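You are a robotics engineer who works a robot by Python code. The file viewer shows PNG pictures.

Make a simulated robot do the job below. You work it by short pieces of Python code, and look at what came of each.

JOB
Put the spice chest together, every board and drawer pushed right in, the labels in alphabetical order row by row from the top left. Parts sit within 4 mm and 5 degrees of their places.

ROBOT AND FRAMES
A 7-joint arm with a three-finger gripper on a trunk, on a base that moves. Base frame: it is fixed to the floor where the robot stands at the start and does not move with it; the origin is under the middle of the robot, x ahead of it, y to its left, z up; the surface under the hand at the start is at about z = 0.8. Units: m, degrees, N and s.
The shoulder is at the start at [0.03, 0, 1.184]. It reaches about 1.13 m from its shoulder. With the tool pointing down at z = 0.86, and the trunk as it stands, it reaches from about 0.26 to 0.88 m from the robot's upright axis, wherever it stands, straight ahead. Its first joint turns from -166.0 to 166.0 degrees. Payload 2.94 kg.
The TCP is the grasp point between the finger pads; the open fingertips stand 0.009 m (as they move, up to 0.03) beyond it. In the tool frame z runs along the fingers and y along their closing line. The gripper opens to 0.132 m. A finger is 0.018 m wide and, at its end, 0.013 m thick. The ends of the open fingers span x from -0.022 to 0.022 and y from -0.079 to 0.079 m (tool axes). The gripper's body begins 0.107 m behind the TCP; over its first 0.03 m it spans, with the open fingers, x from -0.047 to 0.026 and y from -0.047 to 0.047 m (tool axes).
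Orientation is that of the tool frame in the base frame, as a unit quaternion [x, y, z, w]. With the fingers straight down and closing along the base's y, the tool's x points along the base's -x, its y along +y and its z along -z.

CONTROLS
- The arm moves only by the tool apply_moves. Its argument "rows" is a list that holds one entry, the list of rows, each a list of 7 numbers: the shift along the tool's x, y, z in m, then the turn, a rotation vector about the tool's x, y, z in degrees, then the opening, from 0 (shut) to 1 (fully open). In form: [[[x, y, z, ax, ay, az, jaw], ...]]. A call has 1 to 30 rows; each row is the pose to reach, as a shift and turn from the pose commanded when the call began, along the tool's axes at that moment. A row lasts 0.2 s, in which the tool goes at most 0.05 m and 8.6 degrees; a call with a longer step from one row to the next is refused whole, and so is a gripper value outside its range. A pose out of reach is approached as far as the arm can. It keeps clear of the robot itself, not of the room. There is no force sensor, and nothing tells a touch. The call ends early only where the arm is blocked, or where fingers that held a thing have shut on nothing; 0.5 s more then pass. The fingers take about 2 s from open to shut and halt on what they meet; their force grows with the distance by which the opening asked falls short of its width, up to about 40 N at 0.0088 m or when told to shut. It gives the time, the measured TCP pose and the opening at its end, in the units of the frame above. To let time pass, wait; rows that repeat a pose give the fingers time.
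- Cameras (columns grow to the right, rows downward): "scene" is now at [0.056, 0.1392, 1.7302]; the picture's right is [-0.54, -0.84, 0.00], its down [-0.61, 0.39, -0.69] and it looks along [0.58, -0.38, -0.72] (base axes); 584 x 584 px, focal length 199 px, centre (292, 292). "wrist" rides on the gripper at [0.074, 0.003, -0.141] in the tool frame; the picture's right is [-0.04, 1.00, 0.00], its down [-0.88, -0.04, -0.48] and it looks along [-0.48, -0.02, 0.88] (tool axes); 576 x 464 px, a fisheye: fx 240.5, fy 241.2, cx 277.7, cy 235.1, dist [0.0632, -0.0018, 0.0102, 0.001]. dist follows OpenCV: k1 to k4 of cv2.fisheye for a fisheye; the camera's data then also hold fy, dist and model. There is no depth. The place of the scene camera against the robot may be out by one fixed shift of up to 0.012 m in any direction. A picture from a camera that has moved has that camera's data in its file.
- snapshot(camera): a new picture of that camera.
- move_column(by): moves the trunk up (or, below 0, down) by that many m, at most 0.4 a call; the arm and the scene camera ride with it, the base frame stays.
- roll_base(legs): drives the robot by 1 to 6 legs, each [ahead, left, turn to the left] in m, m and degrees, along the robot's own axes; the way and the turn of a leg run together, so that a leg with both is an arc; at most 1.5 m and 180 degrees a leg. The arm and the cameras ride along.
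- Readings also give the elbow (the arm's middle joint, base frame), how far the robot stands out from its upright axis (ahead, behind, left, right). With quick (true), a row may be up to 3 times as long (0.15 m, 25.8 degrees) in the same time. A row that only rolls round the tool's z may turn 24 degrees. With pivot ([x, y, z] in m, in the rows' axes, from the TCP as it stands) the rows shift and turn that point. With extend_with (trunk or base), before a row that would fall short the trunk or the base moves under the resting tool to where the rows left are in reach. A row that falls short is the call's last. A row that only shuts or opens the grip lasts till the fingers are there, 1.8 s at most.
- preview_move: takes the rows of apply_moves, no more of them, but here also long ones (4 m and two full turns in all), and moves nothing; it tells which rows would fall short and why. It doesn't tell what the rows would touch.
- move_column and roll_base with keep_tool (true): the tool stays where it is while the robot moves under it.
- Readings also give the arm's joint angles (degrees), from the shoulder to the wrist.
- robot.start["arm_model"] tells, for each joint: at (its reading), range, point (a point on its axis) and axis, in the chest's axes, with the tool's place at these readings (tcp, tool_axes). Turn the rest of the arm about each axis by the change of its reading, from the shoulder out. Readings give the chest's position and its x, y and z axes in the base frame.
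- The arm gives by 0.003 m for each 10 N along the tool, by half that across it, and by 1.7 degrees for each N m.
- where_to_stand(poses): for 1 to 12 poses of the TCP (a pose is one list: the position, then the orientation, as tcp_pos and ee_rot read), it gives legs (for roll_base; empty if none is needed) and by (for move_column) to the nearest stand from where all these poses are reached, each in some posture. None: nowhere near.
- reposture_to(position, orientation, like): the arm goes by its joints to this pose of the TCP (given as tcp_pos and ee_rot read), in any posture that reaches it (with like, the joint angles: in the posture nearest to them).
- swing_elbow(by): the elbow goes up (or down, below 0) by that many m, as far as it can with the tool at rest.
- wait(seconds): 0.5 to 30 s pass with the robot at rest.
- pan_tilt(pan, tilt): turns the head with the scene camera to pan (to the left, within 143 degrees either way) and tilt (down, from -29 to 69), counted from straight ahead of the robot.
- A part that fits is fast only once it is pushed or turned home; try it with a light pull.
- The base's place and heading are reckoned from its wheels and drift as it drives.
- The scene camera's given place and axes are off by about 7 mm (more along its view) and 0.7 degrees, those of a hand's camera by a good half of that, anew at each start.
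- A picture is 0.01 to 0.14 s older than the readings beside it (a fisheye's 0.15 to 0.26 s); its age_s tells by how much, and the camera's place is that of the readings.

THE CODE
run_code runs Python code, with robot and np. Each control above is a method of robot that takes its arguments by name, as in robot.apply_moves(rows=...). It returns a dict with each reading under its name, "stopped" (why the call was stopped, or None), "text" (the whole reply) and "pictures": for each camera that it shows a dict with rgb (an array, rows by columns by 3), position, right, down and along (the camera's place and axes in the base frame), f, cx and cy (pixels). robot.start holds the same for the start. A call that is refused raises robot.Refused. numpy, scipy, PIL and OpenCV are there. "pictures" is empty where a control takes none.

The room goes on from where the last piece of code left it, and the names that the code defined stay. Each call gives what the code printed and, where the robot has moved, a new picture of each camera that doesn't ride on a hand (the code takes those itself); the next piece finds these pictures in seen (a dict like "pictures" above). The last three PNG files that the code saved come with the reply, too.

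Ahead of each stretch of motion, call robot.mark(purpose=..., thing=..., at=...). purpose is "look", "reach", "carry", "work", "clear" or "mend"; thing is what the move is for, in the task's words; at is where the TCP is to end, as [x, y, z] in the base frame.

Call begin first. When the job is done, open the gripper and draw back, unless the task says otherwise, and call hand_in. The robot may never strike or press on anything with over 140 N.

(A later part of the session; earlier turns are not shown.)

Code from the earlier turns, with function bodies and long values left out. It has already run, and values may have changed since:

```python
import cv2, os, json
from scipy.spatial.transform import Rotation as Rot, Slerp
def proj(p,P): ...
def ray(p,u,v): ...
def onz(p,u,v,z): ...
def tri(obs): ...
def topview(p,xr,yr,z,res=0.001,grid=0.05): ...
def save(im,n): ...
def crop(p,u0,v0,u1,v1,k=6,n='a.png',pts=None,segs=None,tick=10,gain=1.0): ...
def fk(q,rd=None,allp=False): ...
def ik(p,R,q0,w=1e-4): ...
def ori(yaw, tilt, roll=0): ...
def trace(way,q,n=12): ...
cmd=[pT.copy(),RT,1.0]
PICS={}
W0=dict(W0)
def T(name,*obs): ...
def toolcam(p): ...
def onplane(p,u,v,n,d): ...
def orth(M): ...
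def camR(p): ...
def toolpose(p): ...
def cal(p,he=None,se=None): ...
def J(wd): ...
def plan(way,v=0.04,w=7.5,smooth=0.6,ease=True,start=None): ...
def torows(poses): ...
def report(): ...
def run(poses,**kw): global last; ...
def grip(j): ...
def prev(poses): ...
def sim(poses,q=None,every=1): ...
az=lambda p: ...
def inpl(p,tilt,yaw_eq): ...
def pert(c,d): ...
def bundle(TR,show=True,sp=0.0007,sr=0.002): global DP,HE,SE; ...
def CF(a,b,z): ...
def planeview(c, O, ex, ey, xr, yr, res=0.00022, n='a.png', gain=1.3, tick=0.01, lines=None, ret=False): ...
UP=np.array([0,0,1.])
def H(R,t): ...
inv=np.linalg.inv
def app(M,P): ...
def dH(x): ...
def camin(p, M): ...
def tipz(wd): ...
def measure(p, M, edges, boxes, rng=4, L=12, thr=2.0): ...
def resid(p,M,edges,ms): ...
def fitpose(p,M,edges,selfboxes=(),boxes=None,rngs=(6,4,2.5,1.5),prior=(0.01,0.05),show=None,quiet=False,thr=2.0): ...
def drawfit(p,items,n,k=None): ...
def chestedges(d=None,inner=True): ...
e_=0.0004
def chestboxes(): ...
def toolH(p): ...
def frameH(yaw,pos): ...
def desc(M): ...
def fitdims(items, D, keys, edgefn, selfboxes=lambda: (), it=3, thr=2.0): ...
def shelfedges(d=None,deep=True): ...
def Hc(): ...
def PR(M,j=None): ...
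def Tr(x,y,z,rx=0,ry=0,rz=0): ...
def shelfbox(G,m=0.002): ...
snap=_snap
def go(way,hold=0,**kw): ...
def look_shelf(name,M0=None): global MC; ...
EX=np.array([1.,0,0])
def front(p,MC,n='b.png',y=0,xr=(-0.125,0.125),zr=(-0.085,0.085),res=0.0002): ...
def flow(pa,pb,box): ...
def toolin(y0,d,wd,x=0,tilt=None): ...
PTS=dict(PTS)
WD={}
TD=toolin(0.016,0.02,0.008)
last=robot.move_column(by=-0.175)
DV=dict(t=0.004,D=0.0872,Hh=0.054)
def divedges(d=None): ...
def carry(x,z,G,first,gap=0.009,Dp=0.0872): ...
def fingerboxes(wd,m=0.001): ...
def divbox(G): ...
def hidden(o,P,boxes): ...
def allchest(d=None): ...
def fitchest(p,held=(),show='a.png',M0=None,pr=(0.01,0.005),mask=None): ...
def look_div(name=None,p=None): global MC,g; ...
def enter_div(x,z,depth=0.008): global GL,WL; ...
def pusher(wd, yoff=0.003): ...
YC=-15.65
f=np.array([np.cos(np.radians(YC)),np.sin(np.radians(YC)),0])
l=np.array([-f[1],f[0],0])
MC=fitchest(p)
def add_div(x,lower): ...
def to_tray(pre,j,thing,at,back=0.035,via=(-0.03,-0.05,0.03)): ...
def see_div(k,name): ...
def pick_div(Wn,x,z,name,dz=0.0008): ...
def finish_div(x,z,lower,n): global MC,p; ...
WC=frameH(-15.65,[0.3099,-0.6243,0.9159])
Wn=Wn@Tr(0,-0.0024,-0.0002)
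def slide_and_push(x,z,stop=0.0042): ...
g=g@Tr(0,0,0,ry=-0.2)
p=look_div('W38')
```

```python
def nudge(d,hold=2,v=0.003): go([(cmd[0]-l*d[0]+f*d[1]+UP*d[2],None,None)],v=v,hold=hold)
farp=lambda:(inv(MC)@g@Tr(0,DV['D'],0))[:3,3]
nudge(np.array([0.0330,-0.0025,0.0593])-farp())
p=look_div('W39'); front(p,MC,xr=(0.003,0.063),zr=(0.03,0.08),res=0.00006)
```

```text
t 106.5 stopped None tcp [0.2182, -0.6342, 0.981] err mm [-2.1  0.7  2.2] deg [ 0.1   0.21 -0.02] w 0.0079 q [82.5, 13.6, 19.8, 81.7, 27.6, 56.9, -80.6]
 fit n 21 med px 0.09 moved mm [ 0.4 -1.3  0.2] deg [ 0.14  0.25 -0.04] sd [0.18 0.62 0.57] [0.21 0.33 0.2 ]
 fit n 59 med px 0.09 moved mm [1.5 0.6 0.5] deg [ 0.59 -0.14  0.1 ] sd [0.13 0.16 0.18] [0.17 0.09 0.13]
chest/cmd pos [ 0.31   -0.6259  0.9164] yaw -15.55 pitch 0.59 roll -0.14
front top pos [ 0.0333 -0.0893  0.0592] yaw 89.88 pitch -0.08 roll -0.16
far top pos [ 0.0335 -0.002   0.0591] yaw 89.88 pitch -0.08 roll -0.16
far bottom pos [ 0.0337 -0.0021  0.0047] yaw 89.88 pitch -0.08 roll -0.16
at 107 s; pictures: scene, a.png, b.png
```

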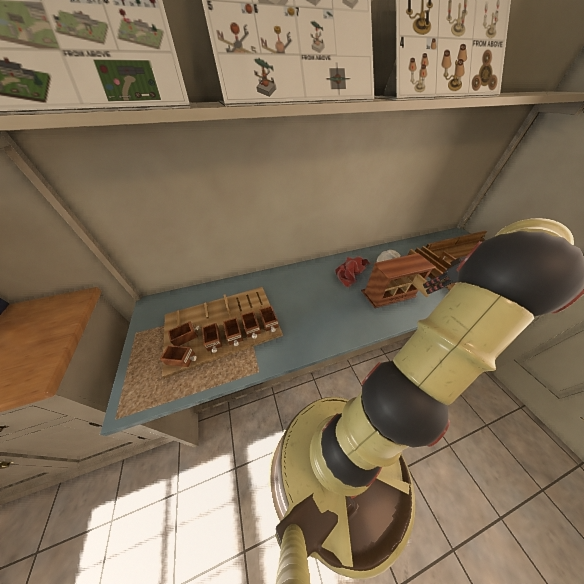

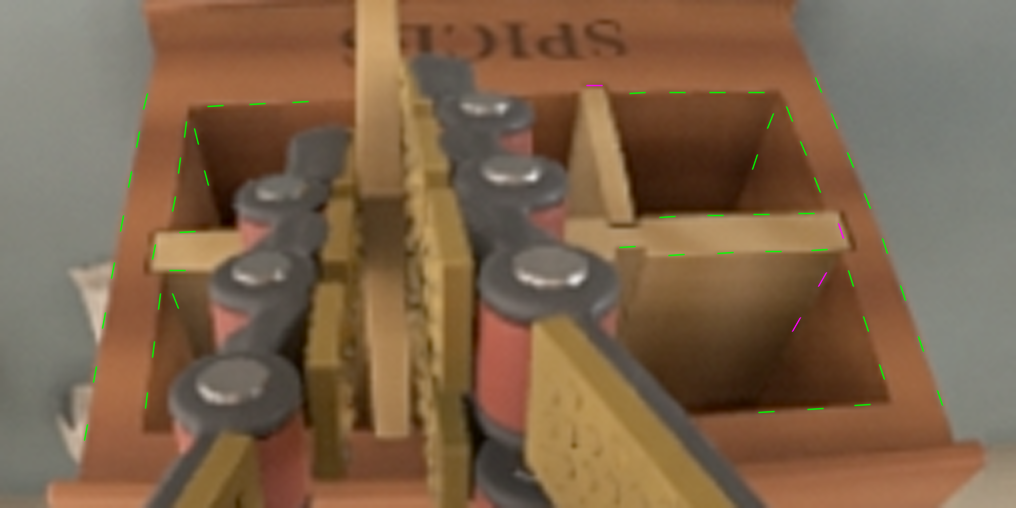

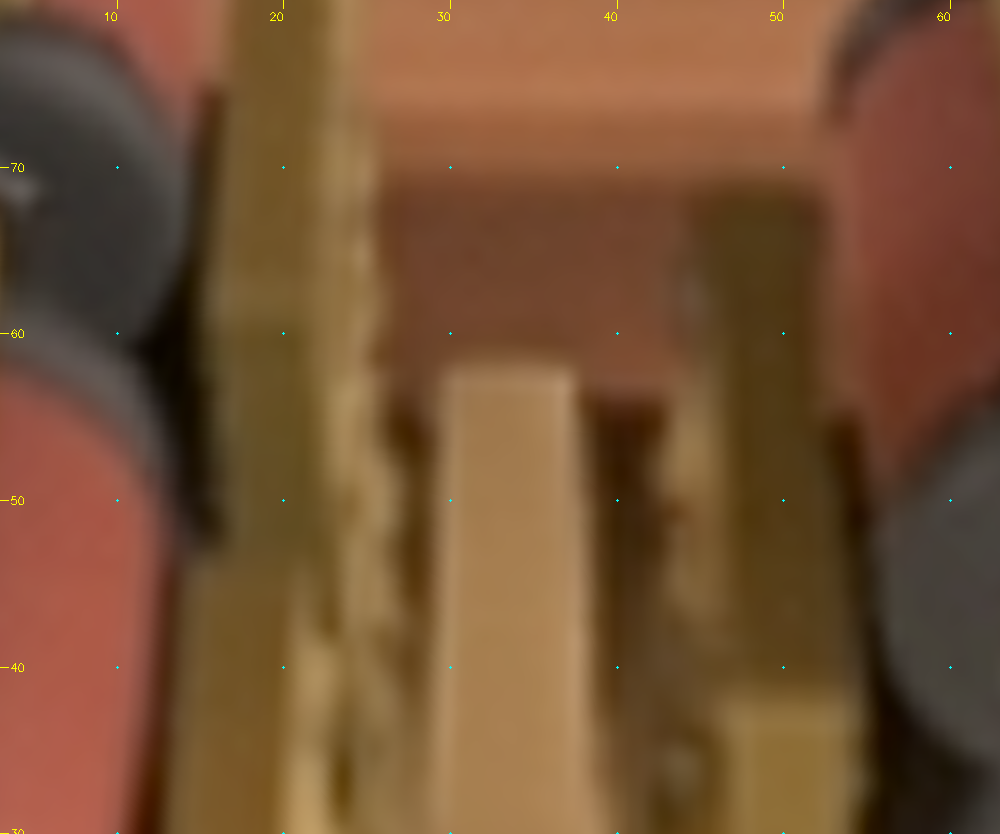

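```python
def enter_div(x,z,depth=0.006):
    global WL
    WL=Hc()@MC; a=farp(); W=lambda y,dz:(cmd[0]-l*(x-a[0])+f*(y-a[1])+UP*(z+dz-a[2]),None,None)
    go([W(-0.001,0.0002),W(0.002,-0.0005),W(depth,-0.0004)],v=0.003,smooth=0,hold=2)
def finish_div(x,z,lower,n):
    global MC,p
    robot.mark(purpose='work',thing='divider board',at=(cmd[0]+f*0.048).tolist())
    enter_div(x,z,0.0045); p=look_div(n+'a')
    if farp()[1]>0.003:
        slide_and_push(x,z-0.0006); add_div(x,lower)
        p=snap(n+'b'); MC=fitchest(p); print('pusher',desc(inv(MC)@pusher(0.018))); front(p,MC)
    else: print('NOT IN'); front(p,MC,xr=(x-0.03,x+0.03),zr=(z-0.03,z+0.02),res=0.00006)
finish_div(0.0332,0.0584,False,'W40')
```

```text
t 107.8 stopped None tcp [0.2247, -0.6354, 0.979] err mm [-2.   0.9  1.3] deg [ 0.08  0.1  -0.02] w 0.0079 q [81.9, 14.0, 19.8, 81.5, 27.6, 56.5, -80.1]
 fit n 21 med px 0.11 moved mm [ 0.5 -0.7 -0.2] deg [ 0.09  0.32 -0.  ] sd [0.18 0.62 0.56] [0.21 0.32 0.2 ]
 fit n 61 med px 0.16 moved mm [1.8 1.  1. ] deg [ 0.62 -0.08  0.21] sd [0.17 0.16 0.17] [0.17 0.09 0.17]
chest/cmd pos [ 0.3104 -0.6263  0.9169] yaw -15.43 pitch 0.62 roll -0.09
front top pos [ 0.0325 -0.0827  0.0572] yaw 89.80 pitch -0.16 roll -0.15
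far top pos [0.0328 0.0046 0.057 ] yaw 89.80 pitch -0.16 roll -0.15
far bottom pos [0.0329 0.0044 0.0026] yaw 89.80 pitch -0.16 roll -0.15
t 109.1 stopped None tcp [0.2619, -0.6473, 0.98] err mm [-2.8 -0.3  2.3] deg [ 0.07 -0.01 -0.02] w 0.0079 q [78.8, 16.7, 19.0, 78.5, 27.0, 56.3, -76.6]
t 109.8 stopped None tcp [0.2632, -0.6478, 0.9794] err mm [-1.5 -0.8  1.7] deg [-0.24  0.37  0.01] w 0.0182 q [78.6, 16.5, 19.0, 78.6, 26.7, 55.9, -76.5]
t 112.7 stopped None tcp [0.2683, -0.6614, 0.9637] err mm [-2.8  1.3  1.4] deg [-0.22  0.44 -0.07] w 0.0176 q [78.3, 19.4, 19.0, 76.1, 26.4, 56.1, -75.9]
 fit n 85 med px 0.12 moved mm [2.3 3.1 0.5] deg [0.68 0.17 0.07] sd [0.12 0.11 0.11] [0.1  0.08 0.09]
chest/cmd pos [ 0.3123 -0.6273  0.9164] yaw -15.58 pitch 0.68 roll 0.17
pusher pos [0.0332 0.0019 0.0298] yaw 89.93 pitch -0.68 roll -0.17
at 113 s; pictures: scene, a.png, b.png
```

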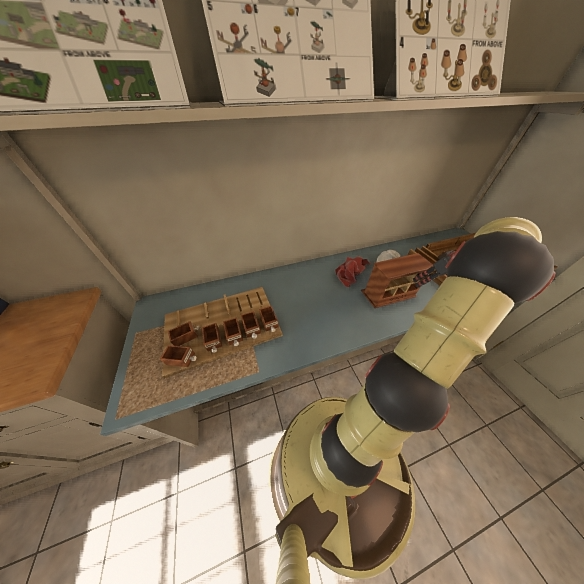

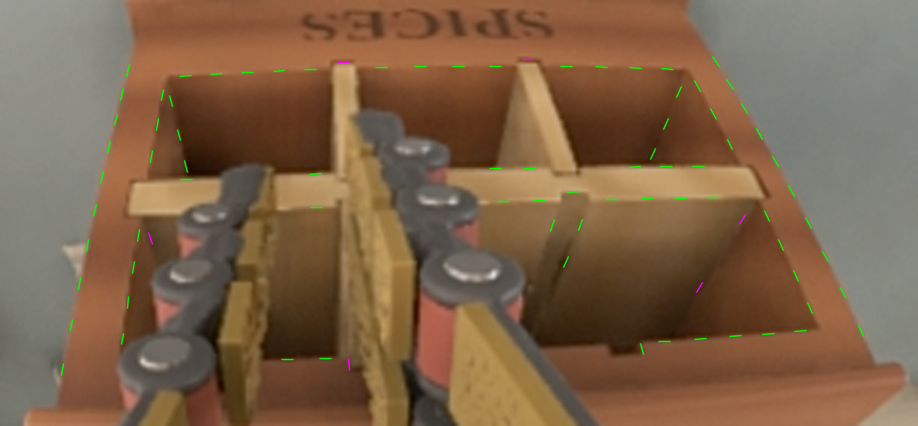

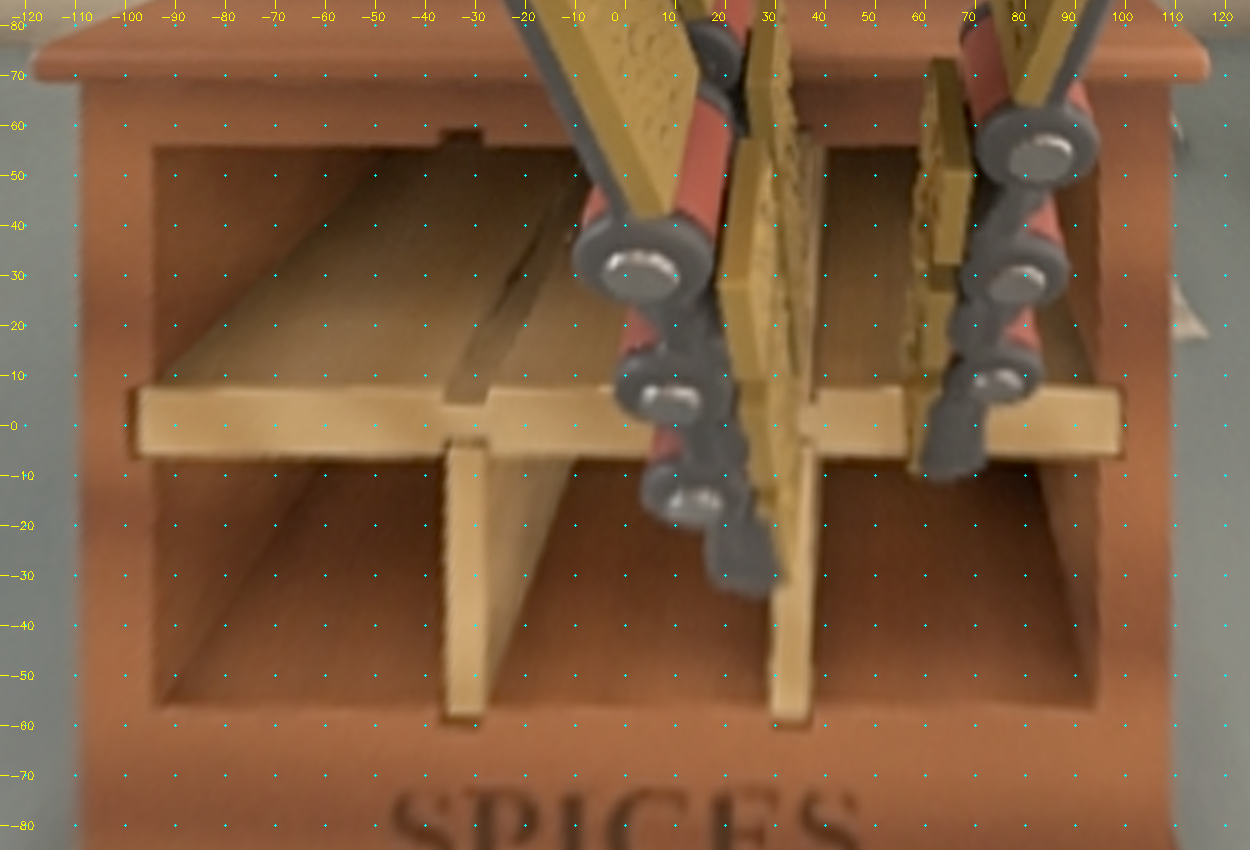

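```python
def carry(x,z,G,first,gap=0.005,Dp=0.0872):
    a=plan(first+[PR(WC@Tr(-0.16,-Dp-0.035,z+0.004)@inv(G)),PR(WC@Tr(x-0.01,-Dp-0.03,z+0.001)@inv(G)),PR(WC@Tr(x,-Dp-gap-0.014,z+0.0005)@inv(G))],v=0.045,smooth=0.4)
    b=plan([PR(WC@Tr(x,-Dp-gap,z)@inv(G))],v=0.0075,start=a[-1],ease=False); run(a+b+[b[-1]]*2)
def pick_div(Wn,x,z,name,dz=0.0008):
    e=Rot.from_matrix(Wn[:3,:3]).as_euler('ZXY',degrees=True); Wg=frameH((e[0]+90-10.7)/2,Wn[:3,3]+UP*dz)@Tr(-0.0003,0,0)
    go([PR(Wg@TD)],v=0.02); grip(0.0)
    assert 0.006<last['width']<0.0095
    robot.mark(purpose='carry',thing='divider board',at=(WC@Tr(x,-0.04,z)@TD)[:3,3].tolist())
    carry(x,z,inv(TD),[(cmd[0]+UP*0.04,None,None),(cmd[0]+[-0.012,-0.06,0.075],None,None)],gap=0.0045)
    return look_div(name)
WC=frameH(-15.6,[0.3100,-0.6252,0.9163])
k='1'; to_tray(WD[k]@Tr(0.0005,0.001,0.0008)@TD@Tr(0,0,-0.04),J(0.024),'divider board',(WD[k]@TD)[:3,3]); Wn=see_div(k,'W41')
d=(inv(WD[k])@Wn)[:3,3]; print(d)
```

```text
t 118.1 stopped None tcp [0.6551, 0.0739, 0.9025] err mm [-1.8  0.4 -2.8] deg [-0.2   0.21  0.05] w 0.023 q [-10.4, 4.8, 26.8, 97.4, -18.5, 28.7, 35.1]
 fit n 15 med px 0.09 moved mm [1.  2.1 3.9] deg [-0.    0.05 -0.59] sd [0.18 1.41 1.2 ] [0.06 0.66 0.22]
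pos [0.6699 0.0707 0.8679] yaw -10.79 pitch -0.00 roll 0.05
[0.001  0.0021 0.0039]
at 118 s; pictures: scene, a.png, b.png
```

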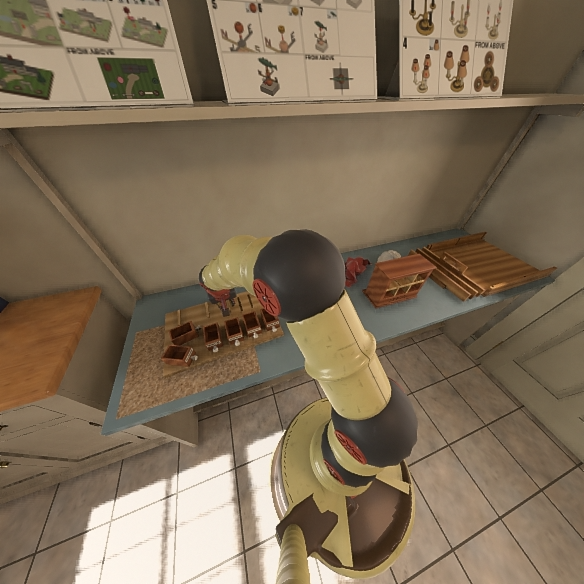

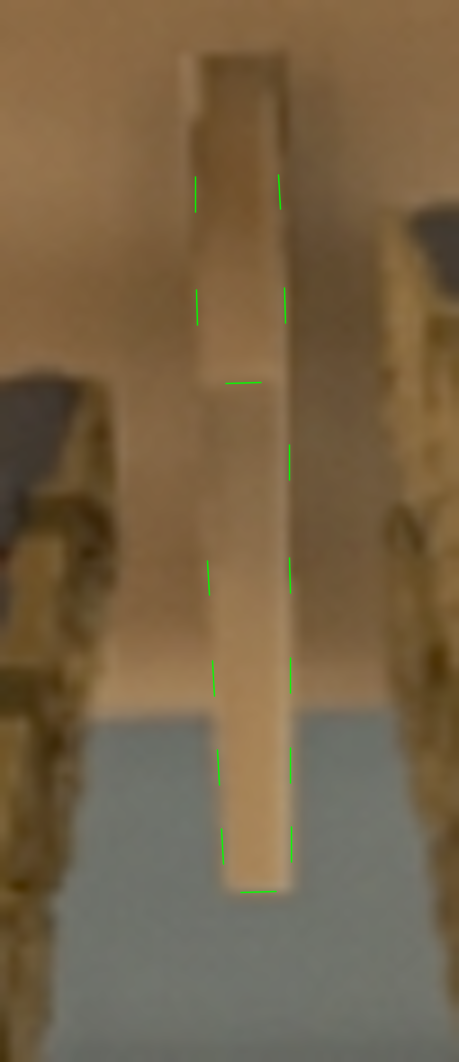

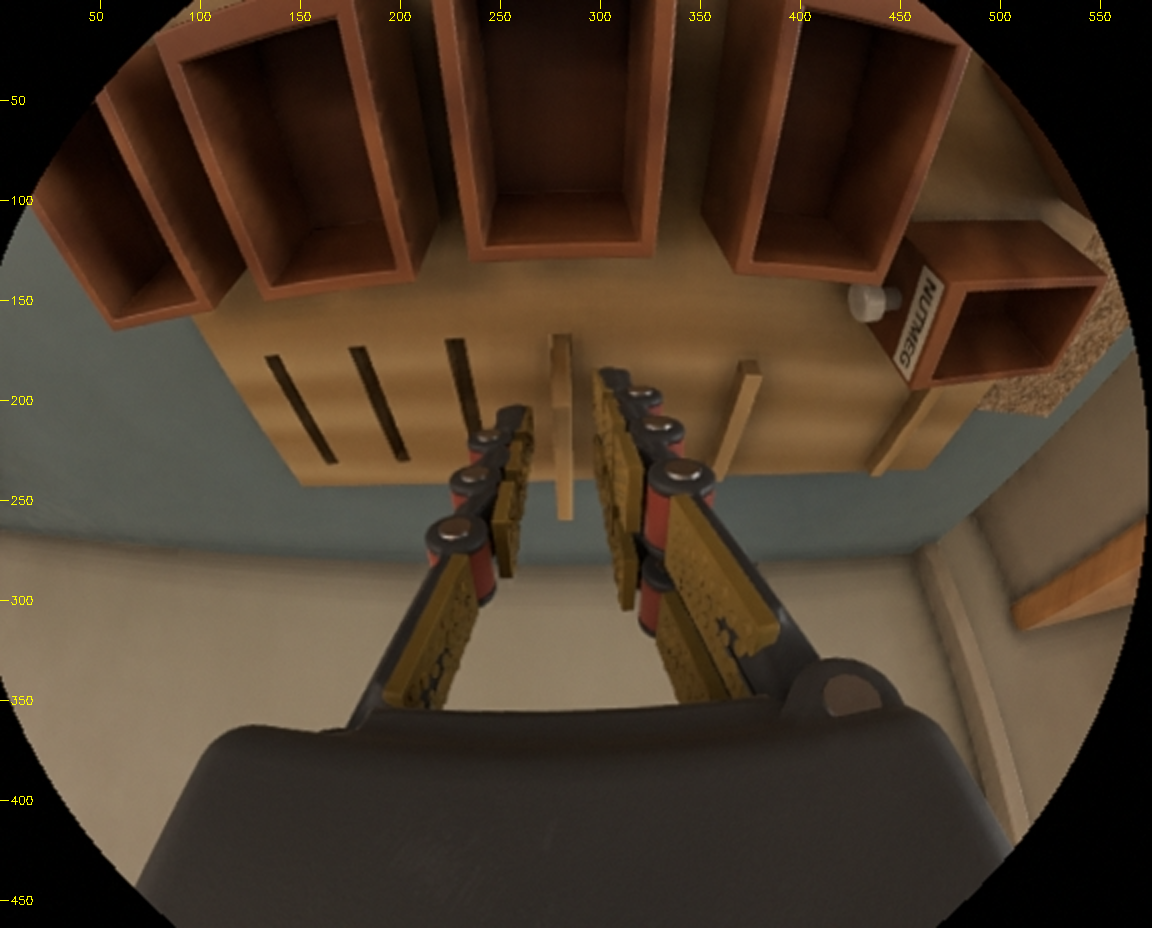

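```python
p=pick_div(Wn@Tr(0,-0.0012,-0.0022),-0.0331,0.0588,'W42',dz=0); front(p,MC,xr=(-0.063,-0.003),zr=(0.03,0.08),res=0.00006)
```

```text
t 119.2 stopped None tcp [0.6726, 0.0697, 0.8678] err mm [-0.8 -0.6 -2.1] deg [-0.3   0.2  -0.02] w 0.023 q [-9.8, 8.6, 28.3, 95.0, -20.3, 26.0, 37.1]
t 120.6 stopped None tcp [0.6733, 0.0711, 0.867] err mm [-0.1  0.8 -2.9] deg [-0.2   0.32  0.12] w 0.0079 q [-9.8, 8.7, 28.3, 95.0, -20.0, 25.9, 36.8]
t 126.5 stopped None tcp [0.2343, -0.5687, 0.9801] err mm [-0.8  1.2  0.8] deg [-0.28  0.19 -0.02] w 0.0079 q [80.1, 3.8, 24.9, 89.5, 28.0, 53.7, -79.7]
 fit n 19 med px 0.09 moved mm [ 0.5 -1.6  0.7] deg [0.14 0.47 0.04] sd [0.18 0.63 0.58] [0.21 0.32 0.21]
 fit n 54 med px 0.14 moved mm [-1.8 -0.   1.2] deg [0.88 0.07 0.02] sd [0.13 0.19 0.18] [0.18 0.09 0.11]
chest/cmd pos [ 0.3105 -0.6234  0.9175] yaw -15.58 pitch 0.88 roll 0.07
front top pos [-0.0309 -0.0923  0.0597] yaw 90.03 pitch -0.74 roll 0.40
far top pos [-0.0309 -0.0051  0.0586] yaw 90.03 pitch -0.74 roll 0.40
far bottom pos [-0.0313 -0.0058  0.0042] yaw 90.03 pitch -0.74 roll 0.40
at 126 s; pictures: scene, a.png, b.png
```

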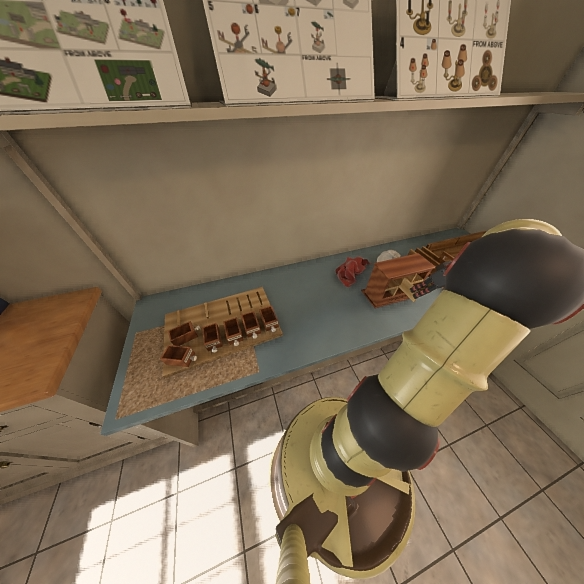

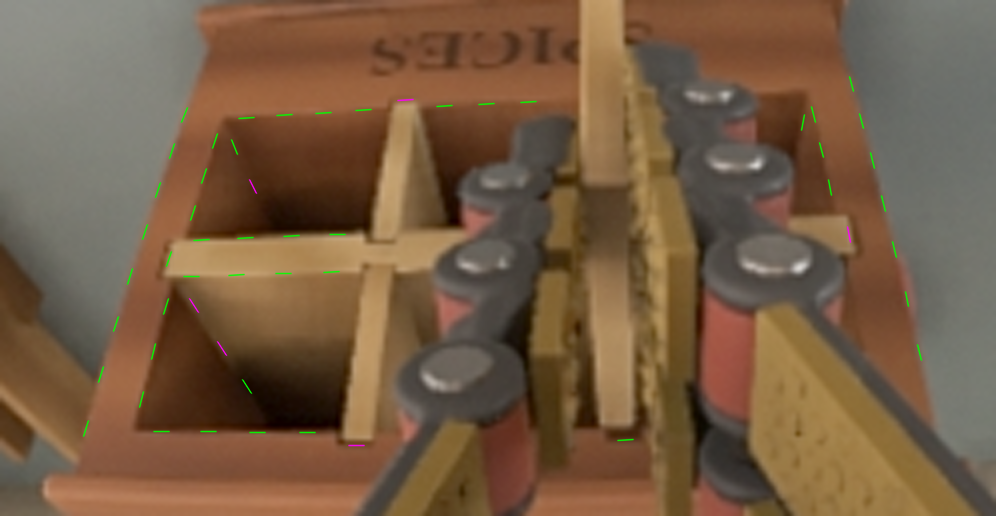

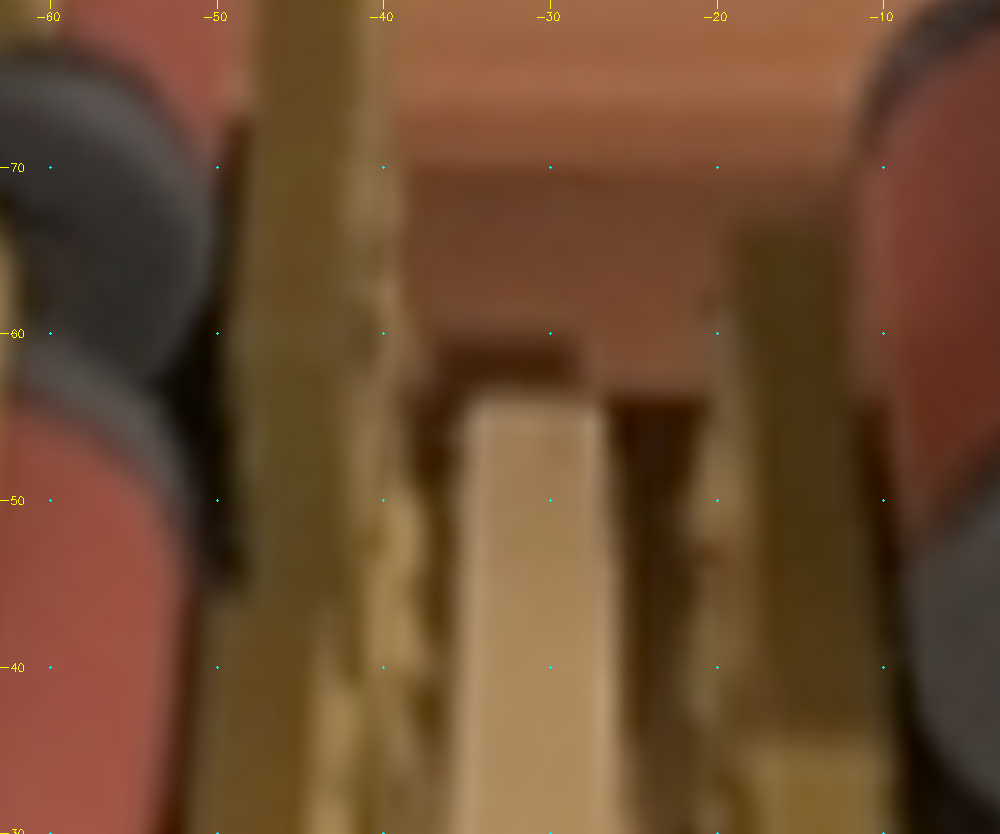

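```python
nudge(np.array([-0.0323,-0.0022,0.0587])-farp())
p=look_div('W43')
if abs(farp()[0]+0.0324)<0.0006 and abs(farp()[2]-0.0586)<0.001: finish_div(-0.0324,0.0586,False,'W44')
else: front(p,MC,xr=(-0.063,-0.003),zr=(0.03,0.08),res=0.00006)
```

```text
t 127.5 stopped None tcp [0.2367, -0.5684, 0.9801] err mm [-1.5  1.   0.7] deg [-0.14  0.2  -0.09] w 0.0079 q [79.7, 3.8, 24.8, 89.4, 27.9, 53.6, -79.3]
 fit n 19 med px 0.1 moved mm [ 0.5 -1.6  0.7] deg [0.18 0.5  0.03] sd [0.19 0.64 0.59] [0.22 0.33 0.2 ]
 fit n 53 med px 0.13 moved mm [-0.5  1.2  1.2] deg [1.06 0.02 0.02] sd [0.14 0.2  0.18] [0.18 0.09 0.11]
chest/cmd pos [ 0.3112 -0.625   0.9175] yaw -15.58 pitch 1.06 roll 0.02
front top pos [-0.0335 -0.0905  0.0601] yaw 90.02 pitch -0.88 roll 0.48
far top pos [-0.0335 -0.0032  0.0587] yaw 90.02 pitch -0.88 roll 0.48
far bottom pos [-0.034  -0.004   0.0043] yaw 90.02 pitch -0.88 roll 0.48
at 128 s; pictures: scene, a.png, b.png
```

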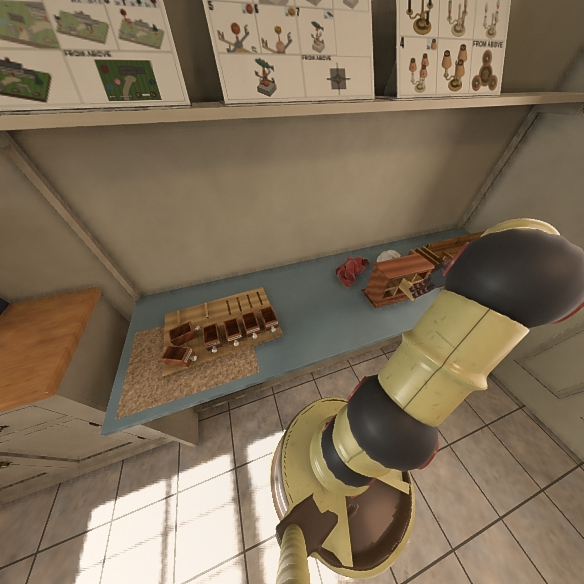

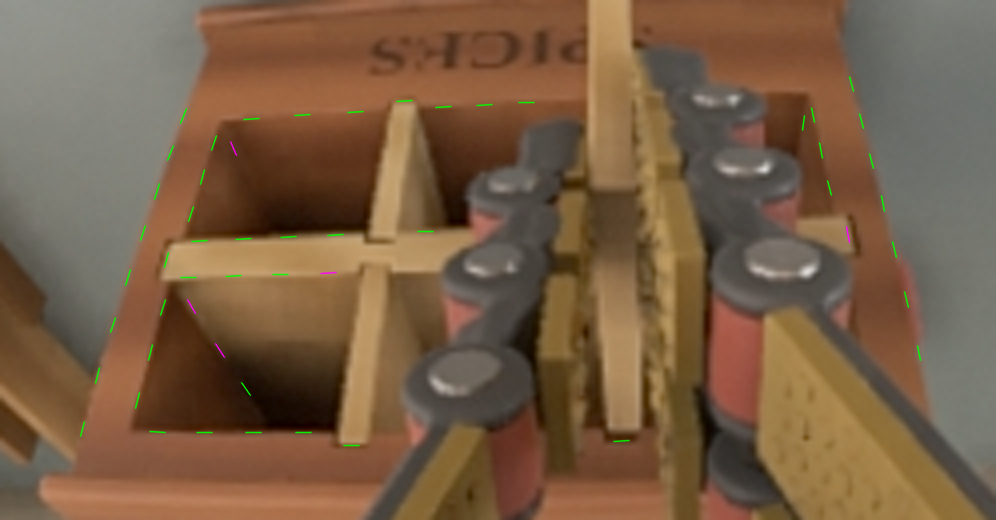

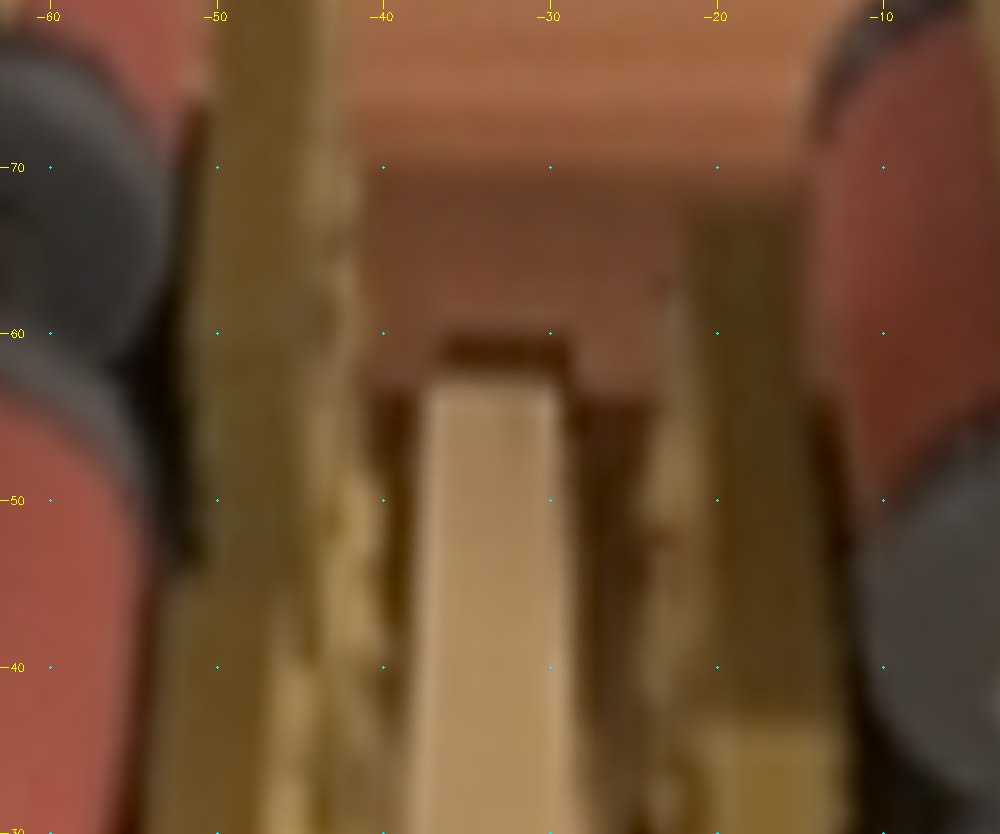

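```python
def adjust(pt,target,rx=0,ry=0,rz=0,hold=2):
    # pt, target in the chest frame (as last fitted); turn about pt
    W=Hc()@MC; D=Tr(*target,rx=rx,ry=ry,rz=rz)@Tr(*(-np.array(pt)))
    go([PR(W@D@inv(W)@Hc())],v=0.003,hold=hold)
adjust(farp(),[-0.0326,-0.0018,0.0587],rx=0.4,ry=-0.6)
p=look_div('W45')
if abs(farp()[0]+0.0326)<0.0006 and abs(farp()[2]-0.0586)<0.001: finish_div(-0.0326,0.0586,False,'W46')
else: front(p,MC,xr=(-0.063,-0.003),zr=(0.03,0.08),res=0.00006)
```

```text
t 128.4 stopped None tcp [0.2365, -0.5704, 0.9797] err mm [-2.8  0.2  0.8] deg [-0.14  0.38 -0.24] w 0.0079 q [79.6, 5.0, 22.4, 91.2, 28.3, 52.4, -79.9]
 fit n 20 med px 0.08 moved mm [ 0.5 -1.6  0.8] deg [0.1  0.51 0.01] sd [0.17 0.63 0.58] [0.21 0.32 0.19]
 fit n 53 med px 0.2 moved mm [-0.8  0.9  1.6] deg [1.02 0.03 0.05] sd [0.14 0.2  0.21] [0.19 0.09 0.12]
chest/cmd pos [ 0.311  -0.6246  0.9179] yaw -15.55 pitch 1.02 roll 0.03
front top pos [-0.0323 -0.0888  0.059 ] yaw 89.95 pitch -0.51 roll -0.12
far top pos [-0.0323 -0.0015  0.0582] yaw 89.95 pitch -0.51 roll -0.12
far bottom pos [-0.0321 -0.002   0.0038] yaw 89.95 pitch -0.51 roll -0.12
t 129.8 stopped None tcp [0.244, -0.5714, 0.9798] err mm [-1.2  0.5  1. ] deg [-0.35  0.07 -0.03] w 0.0079 q [79.1, 5.2, 22.5, 91.0, 28.6, 52.1, -79.7]
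 fit n 20 med px 0.1 moved mm [ 0.4 -1.3  0.6] deg [-0.01  0.43 -0.04] sd [0.18 0.88 0.82] [0.26 0.33 0.2 ]
 fit n 58 med px 0.18 moved mm [-1.2  0.8  0.8] deg [0.76 0.12 0.01] sd [0.13 0.19 0.19] [0.19 0.11 0.1 ]
chest/cmd pos [ 0.3111 -0.6242  0.9171] yaw -15.59 pitch 0.76 roll 0.12
front top pos [-0.0323 -0.0828  0.059 ] yaw 89.94 pitch -0.37 roll -0.30
far top pos [-0.0323  0.0045  0.0585] yaw 89.94 pitch -0.37 roll -0.30
far bottom pos [-0.032   0.0042  0.0041] yaw 89.94 pitch -0.37 roll -0.30
t 131.0 stopped None tcp [0.2819, -0.5823, 0.9801] err mm [-1.3  0.2  1.3] deg [-0.31  0.18 -0.14] w 0.0079 q [75.5, 7.7, 21.8, 88.2, 27.7, 51.5, -75.5]
t 132.0 stopped None tcp [0.2821, -0.5819, 0.9804] err mm [-1.1  0.6  1.6] deg [-0.2   0.16 -0.12] w 0.0179 q [75.5, 7.7, 21.8, 88.2, 27.7, 51.5, -75.3]
t 134.9 stopped None tcp [0.2863, -0.5969, 0.9652] err mm [-3.5  1.2  1.2] deg [-0.03  0.19 -0.01] w 0.0178 q [75.3, 10.8, 21.9, 85.5, 27.4, 51.7, -75.1]
 fit n 78 med px 0.15 moved mm [0.  3.5 0.5] deg [0.66 0.07 0.06] sd [0.11 0.1  0.12] [0.09 0.07 0.09]
chest/cmd pos [ 0.3133 -0.6262  0.9168] yaw -15.55 pitch 0.66 roll 0.07
pusher pos [-0.0327  0.002   0.0311] yaw 89.89 pitch -0.65 roll -0.07
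at 135 s; pictures: scene, a.png, b.png
```

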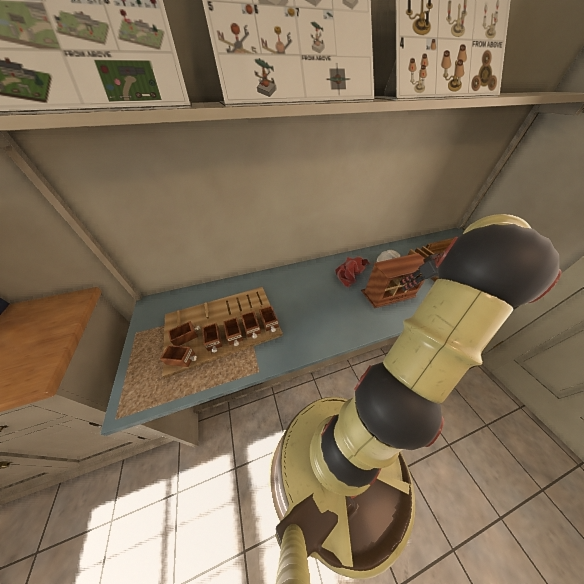

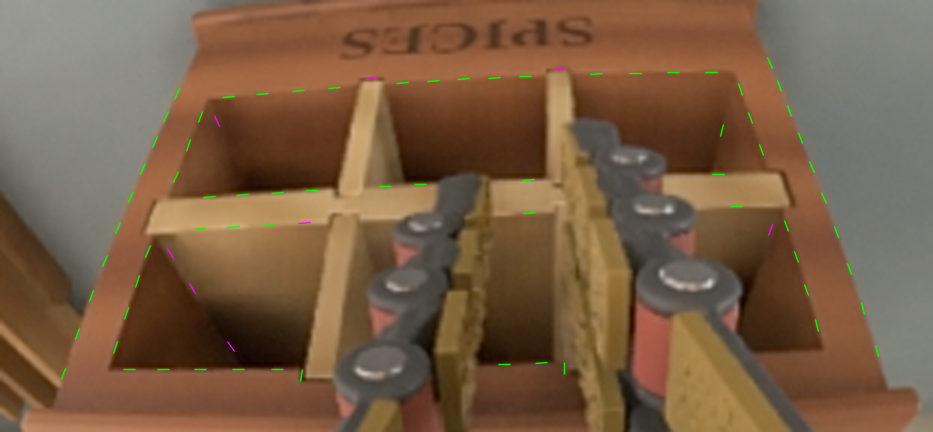

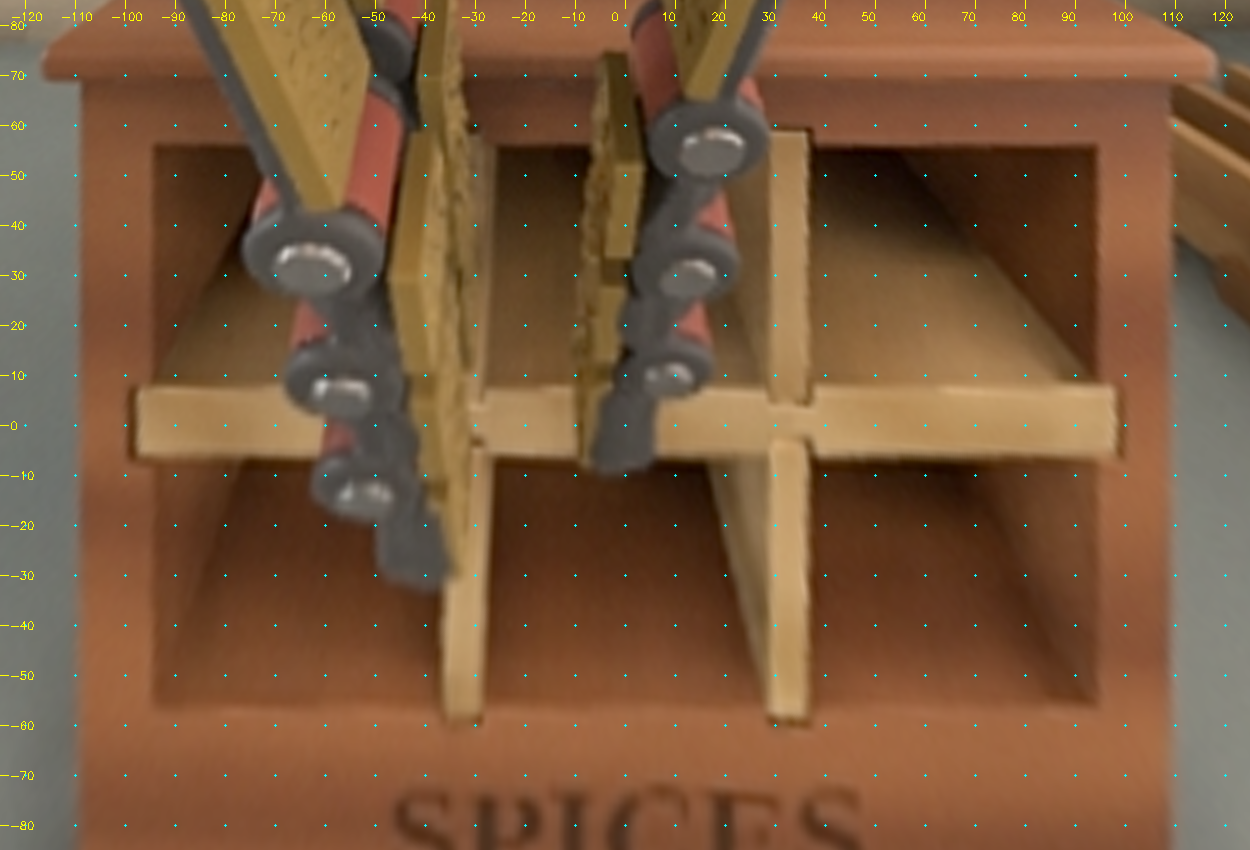

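```python
DR=dict(a=0.0278,D=0.0873,Hh=0.0475,ws=0.005,wf=0.009,wb=0.005)
def dredges(d=None):
    d=d or DR; a,D,h,ws,wf,wb=[d[k] for k in('a','D','Hh','ws','wf','wb')]; b=a-ws
    E=[([-a,0,0],[a,0,0]),([-a,D,0],[a,D,0]),([-b,wf,0],[b,wf,0]),([-b,D-wb,0],[b,D-wb,0]),([-a,0,-h],[a,0,-h]),([-a,D,-h],[a,D,-h])]
    for s in(-1,1): E+=[([s*a,0,0],[s*a,D,0]),([s*b,wf,0],[s*b,D-wb,0]),([s*a,0,0],[s*a,0,-h]),([s*a,D,0],[s*a,D,-h]),([s*a,0,-h],[s*a,D,-h])]
    return E
def drboxes(): return [([-DR['a']+e_,e_,-DR['Hh']+e_],[DR['a']-e_,DR['D']-e_,-e_]),([-0.0105,-0.022,-0.042],[0.0105,0,-0.018])]
def drbox(M,m=0.0012): return [(M,[-DR['a']-m,-m,-DR['Hh']-m],[DR['a']+m,DR['D']+m,m]),(M,[-0.011,-0.022,-0.042],[0.011,0,-0.018])]
C0=cal(W0); WR={}
for k,(fr,fl,br,bl) in dict(A=[(304.5,129.5),(338.5,135),(298,181),(329,185)],B=[(351.5,139),(382,146),(340.5,188.5),(369.5,192.5)],C=[(391,145.5),(418,152.5),(378.5,192),(404.5,197)],D=[(429,157),(451,166),(415,202),(436,207)]).items():
    P=[onz(C0,*uv,0.867) for uv in(fr,fl,br,bl)]; a=(P[0]+P[1])/2; d=(P[2]+P[3])/2-a; WR[k]=frameH(np.degrees(np.arctan2(d[1],d[0])),a)
for k,n in(('E','e'),('F','f')):
    a=(PTS[n+'3']+PTS[n+'4'])/2; d=(PTS[n+'1']+PTS[n+'2'])/2-a; WR[k]=frameH(np.degrees(np.arctan2(d[1],d[0])),[a[0],a[1],0.867])
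for k in WR: print(k,desc(WR[k]))
its=[];lab=[];dr=[]
for pn,ks in(('W0','ABCD'),('W35','ABC'),('W41','BCDF'),('W2','EF'),('W1','E'),('W3','F')):
    p=PICS[pn]; Ti=inv(toolH(p))
    for k in ks:
        bx=fingerboxes(p['width'])+[b for o in WR if o!=k for b in drbox(Ti@WR[o],0.002)]
        M,ms=fitpose(p,Ti@WR[k],dredges(),drboxes(),boxes=bx,rngs=(7,5,3,2,1.5) if pn!='W0' else (2,1.5),prior=[0.005,0.005,0.003,0.003,0.003,0.03],quiet=True); its.append([p,M,bx]); lab.append((pn,k))
        if pn=='W41': dr.append((M,dredges(),ms))
drawfit(PICS['W41'],dr,'a.png')
fitdims(its[4:],DR,['a','Hh','ws','wf','wb'],dredges,drboxes)
for (p,M,b),n in zip(its,lab): print(n,desc(toolH(p)@M))
```

```text
A pos [ 0.4933 -0.0512  0.867 ] yaw -8.36 pitch 0.00 roll 0.00
B pos [0.5093 0.0276 0.867 ] yaw -10.01 pitch 0.00 roll 0.00
C pos [0.5176 0.1007 0.867 ] yaw -9.71 pitch 0.00 roll 0.00
D pos [0.5364 0.1817 0.867 ] yaw -9.91 pitch 0.00 roll 0.00
E pos [0.5424 0.2715 0.867 ] yaw 50.48 pitch 0.00 roll 0.00
F pos [0.6577 0.2252 0.867 ] yaw 89.94 pitch 0.00 roll 0.00
Traceback (most recent call last):
  File "code68", line 20, in <module>
    bx=fingerboxes(p['width'])+[b for o in WR if o!=k for b in drbox(Ti@WR[o],0.002)]
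                   ~^^^^^^^^^
KeyError: 'width'
at 135 s; pictures: none, as the robot has not moved
```

```python
PICS['W0']['width']=0.132
its=[];lab=[];dr=[]
for pn,ks in(('W0','ABCD'),('W35','ABC'),('W41','BCDF'),('W2','EF'),('W1','E'),('W4','F')):
    p=PICS[pn]; Ti=inv(toolH(p))
    for k in ks:
        bx=fingerboxes(p['width'])+[b for o in WR if o!=k for b in drbox(Ti@WR[o],0.002)]
        M,ms=fitpose(p,Ti@WR[k],dredges(),drboxes(),boxes=bx,rngs=(5,3,2,1.5) if pn!='W0' else (2,1.5),prior=[0.005,0.005,0.003,0.003,0.003,0.03],quiet=True); its.append([p,M,bx]); lab.append((pn,k))
        if pn=='W41': dr.append((M,dredges(),ms))
drawfit(PICS['W41'],dr,'a.png')
fitdims(its[4:],DR,['a','Hh','ws','wf','wb'],dredges,drboxes)
for (p,M,b),n in zip(its,lab): print(n,desc(toolH(p)@M))
```

```text
{'a': 27.52, 'D': 87.3, 'Hh': 48.06, 'ws': 4.9, 'wf': 9.43, 'wb': 5.19}
('W0', 'A') pos [ 0.4946 -0.0484  0.8661] yaw -10.67 pitch -0.02 roll 0.04
('W0', 'B') pos [0.5088 0.028  0.868 ] yaw -10.82 pitch 0.00 roll 0.04
('W0', 'C') pos [0.5176 0.1007 0.8693] yaw -10.51 pitch 0.01 roll 0.02
('W0', 'D') pos [0.5371 0.1807 0.8689] yaw -10.11 pitch -0.01 roll 0.05
('W35', 'A') pos [ 0.4934 -0.0492  0.8648] yaw -10.93 pitch 0.26 roll -0.83
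('W35', 'B') pos [0.5064 0.0278 0.8666] yaw -10.63 pitch 0.61 roll -0.09
('W35', 'C') pos [0.5154 0.1006 0.8664] yaw -10.70 pitch 0.57 roll 0.04
('W41', 'B') pos [0.5095 0.028  0.8649] yaw -10.74 pitch 0.52 roll -0.75
('W41', 'C') pos [0.5177 0.1012 0.8657] yaw -10.77 pitch 1.13 roll -0.41
('W41', 'D') pos [0.5383 0.1798 0.8657] yaw -10.65 pitch 0.21 roll 0.56
('W41', 'F') pos [0.6585 0.2228 0.8643] yaw 90.34 pitch 0.12 roll -1.06
('W2', 'E') pos [0.5439 0.2715 0.8624] yaw 50.02 pitch 0.53 roll 0.36
('W2', 'F') pos [0.6602 0.2254 0.8646] yaw 90.17 pitch -0.39 roll 0.54
('W1', 'E') pos [0.5397 0.2712 0.8709] yaw 50.13 pitch -0.35 roll 1.51
('W4', 'F') pos [0.6586 0.2264 0.8662] yaw 89.84 pitch -0.17 roll 0.78
at 135 s; pictures: a.png
```

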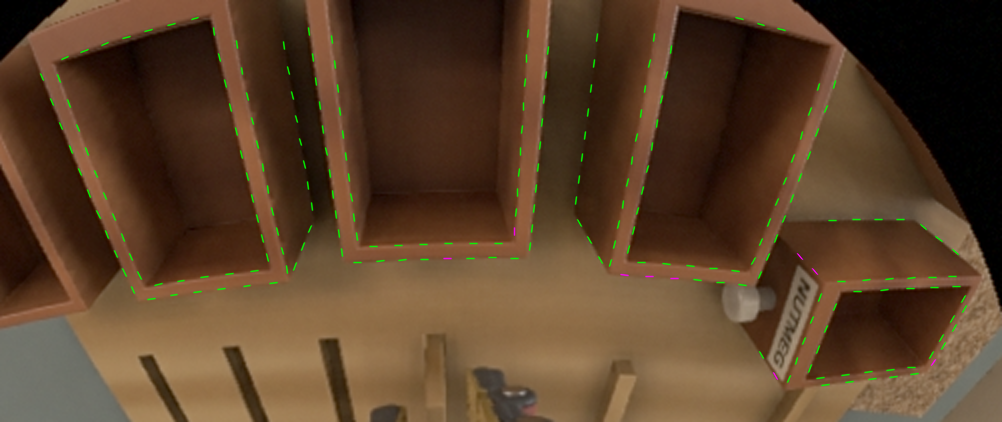

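```python
WR=dict(A=frameH(-10.75,[0.4945,-0.0488,0.867]),B=frameH(-10.75,[0.5085,0.028,0.867]),C=frameH(-10.75,[0.5175,0.1008,0.867]),D=frameH(-10.7,[0.538,0.180,0.867]),E=frameH(50.1,[0.542,0.2714,0.867]),F=frameH(90.1,[0.6588,0.225,0.867]))
TG=toolin(0.014,0.015,0.055)
WC=frameH(-15.6,[0.3106,-0.6247,0.9170])
k='A'; to_tray(WR[k]@TG@Tr(0,0,-0.07),J(0.064),'drawer',(WR[k]@TG)[:3,3],via=(-0.03,-0.07,0.015))
p=W47=snap('W47'); H47=Hc(); crop(p,0,0,576,464,2,'a.png',tick=50)
def labels(p,T,ks,n='b.png'):
    ims=[]
    for k in ks:
        im,_,_=planeview(camin(p,inv(WR[k])@T),[0,0,0],EX,UP,(-0.04,0.04),(-0.028,0.012),res=0.00016,ret=True); cv2.putText(im,k,(5,20),0,0.7,(0,255,0),2); ims.append(im)
    if len(ims)%2: ims.append(ims[0]*0)
    save(np.vstack([np.hstack(ims[i:i+2]) for i in range(0,len(ims),2)]),n)
labels(p,H47,'ABCDEF')
```

```text
t 139.2 stopped None tcp [0.4658, -0.0441, 0.9388] err mm [-1.4 -0.5 -2.8] deg [-0.31  0.08 -0.02] w 0.063 q [3.9, -21.4, 25.8, 124.7, -7.2, 26.1, 12.6]
at 139 s; pictures: scene, a.png, b.png
```

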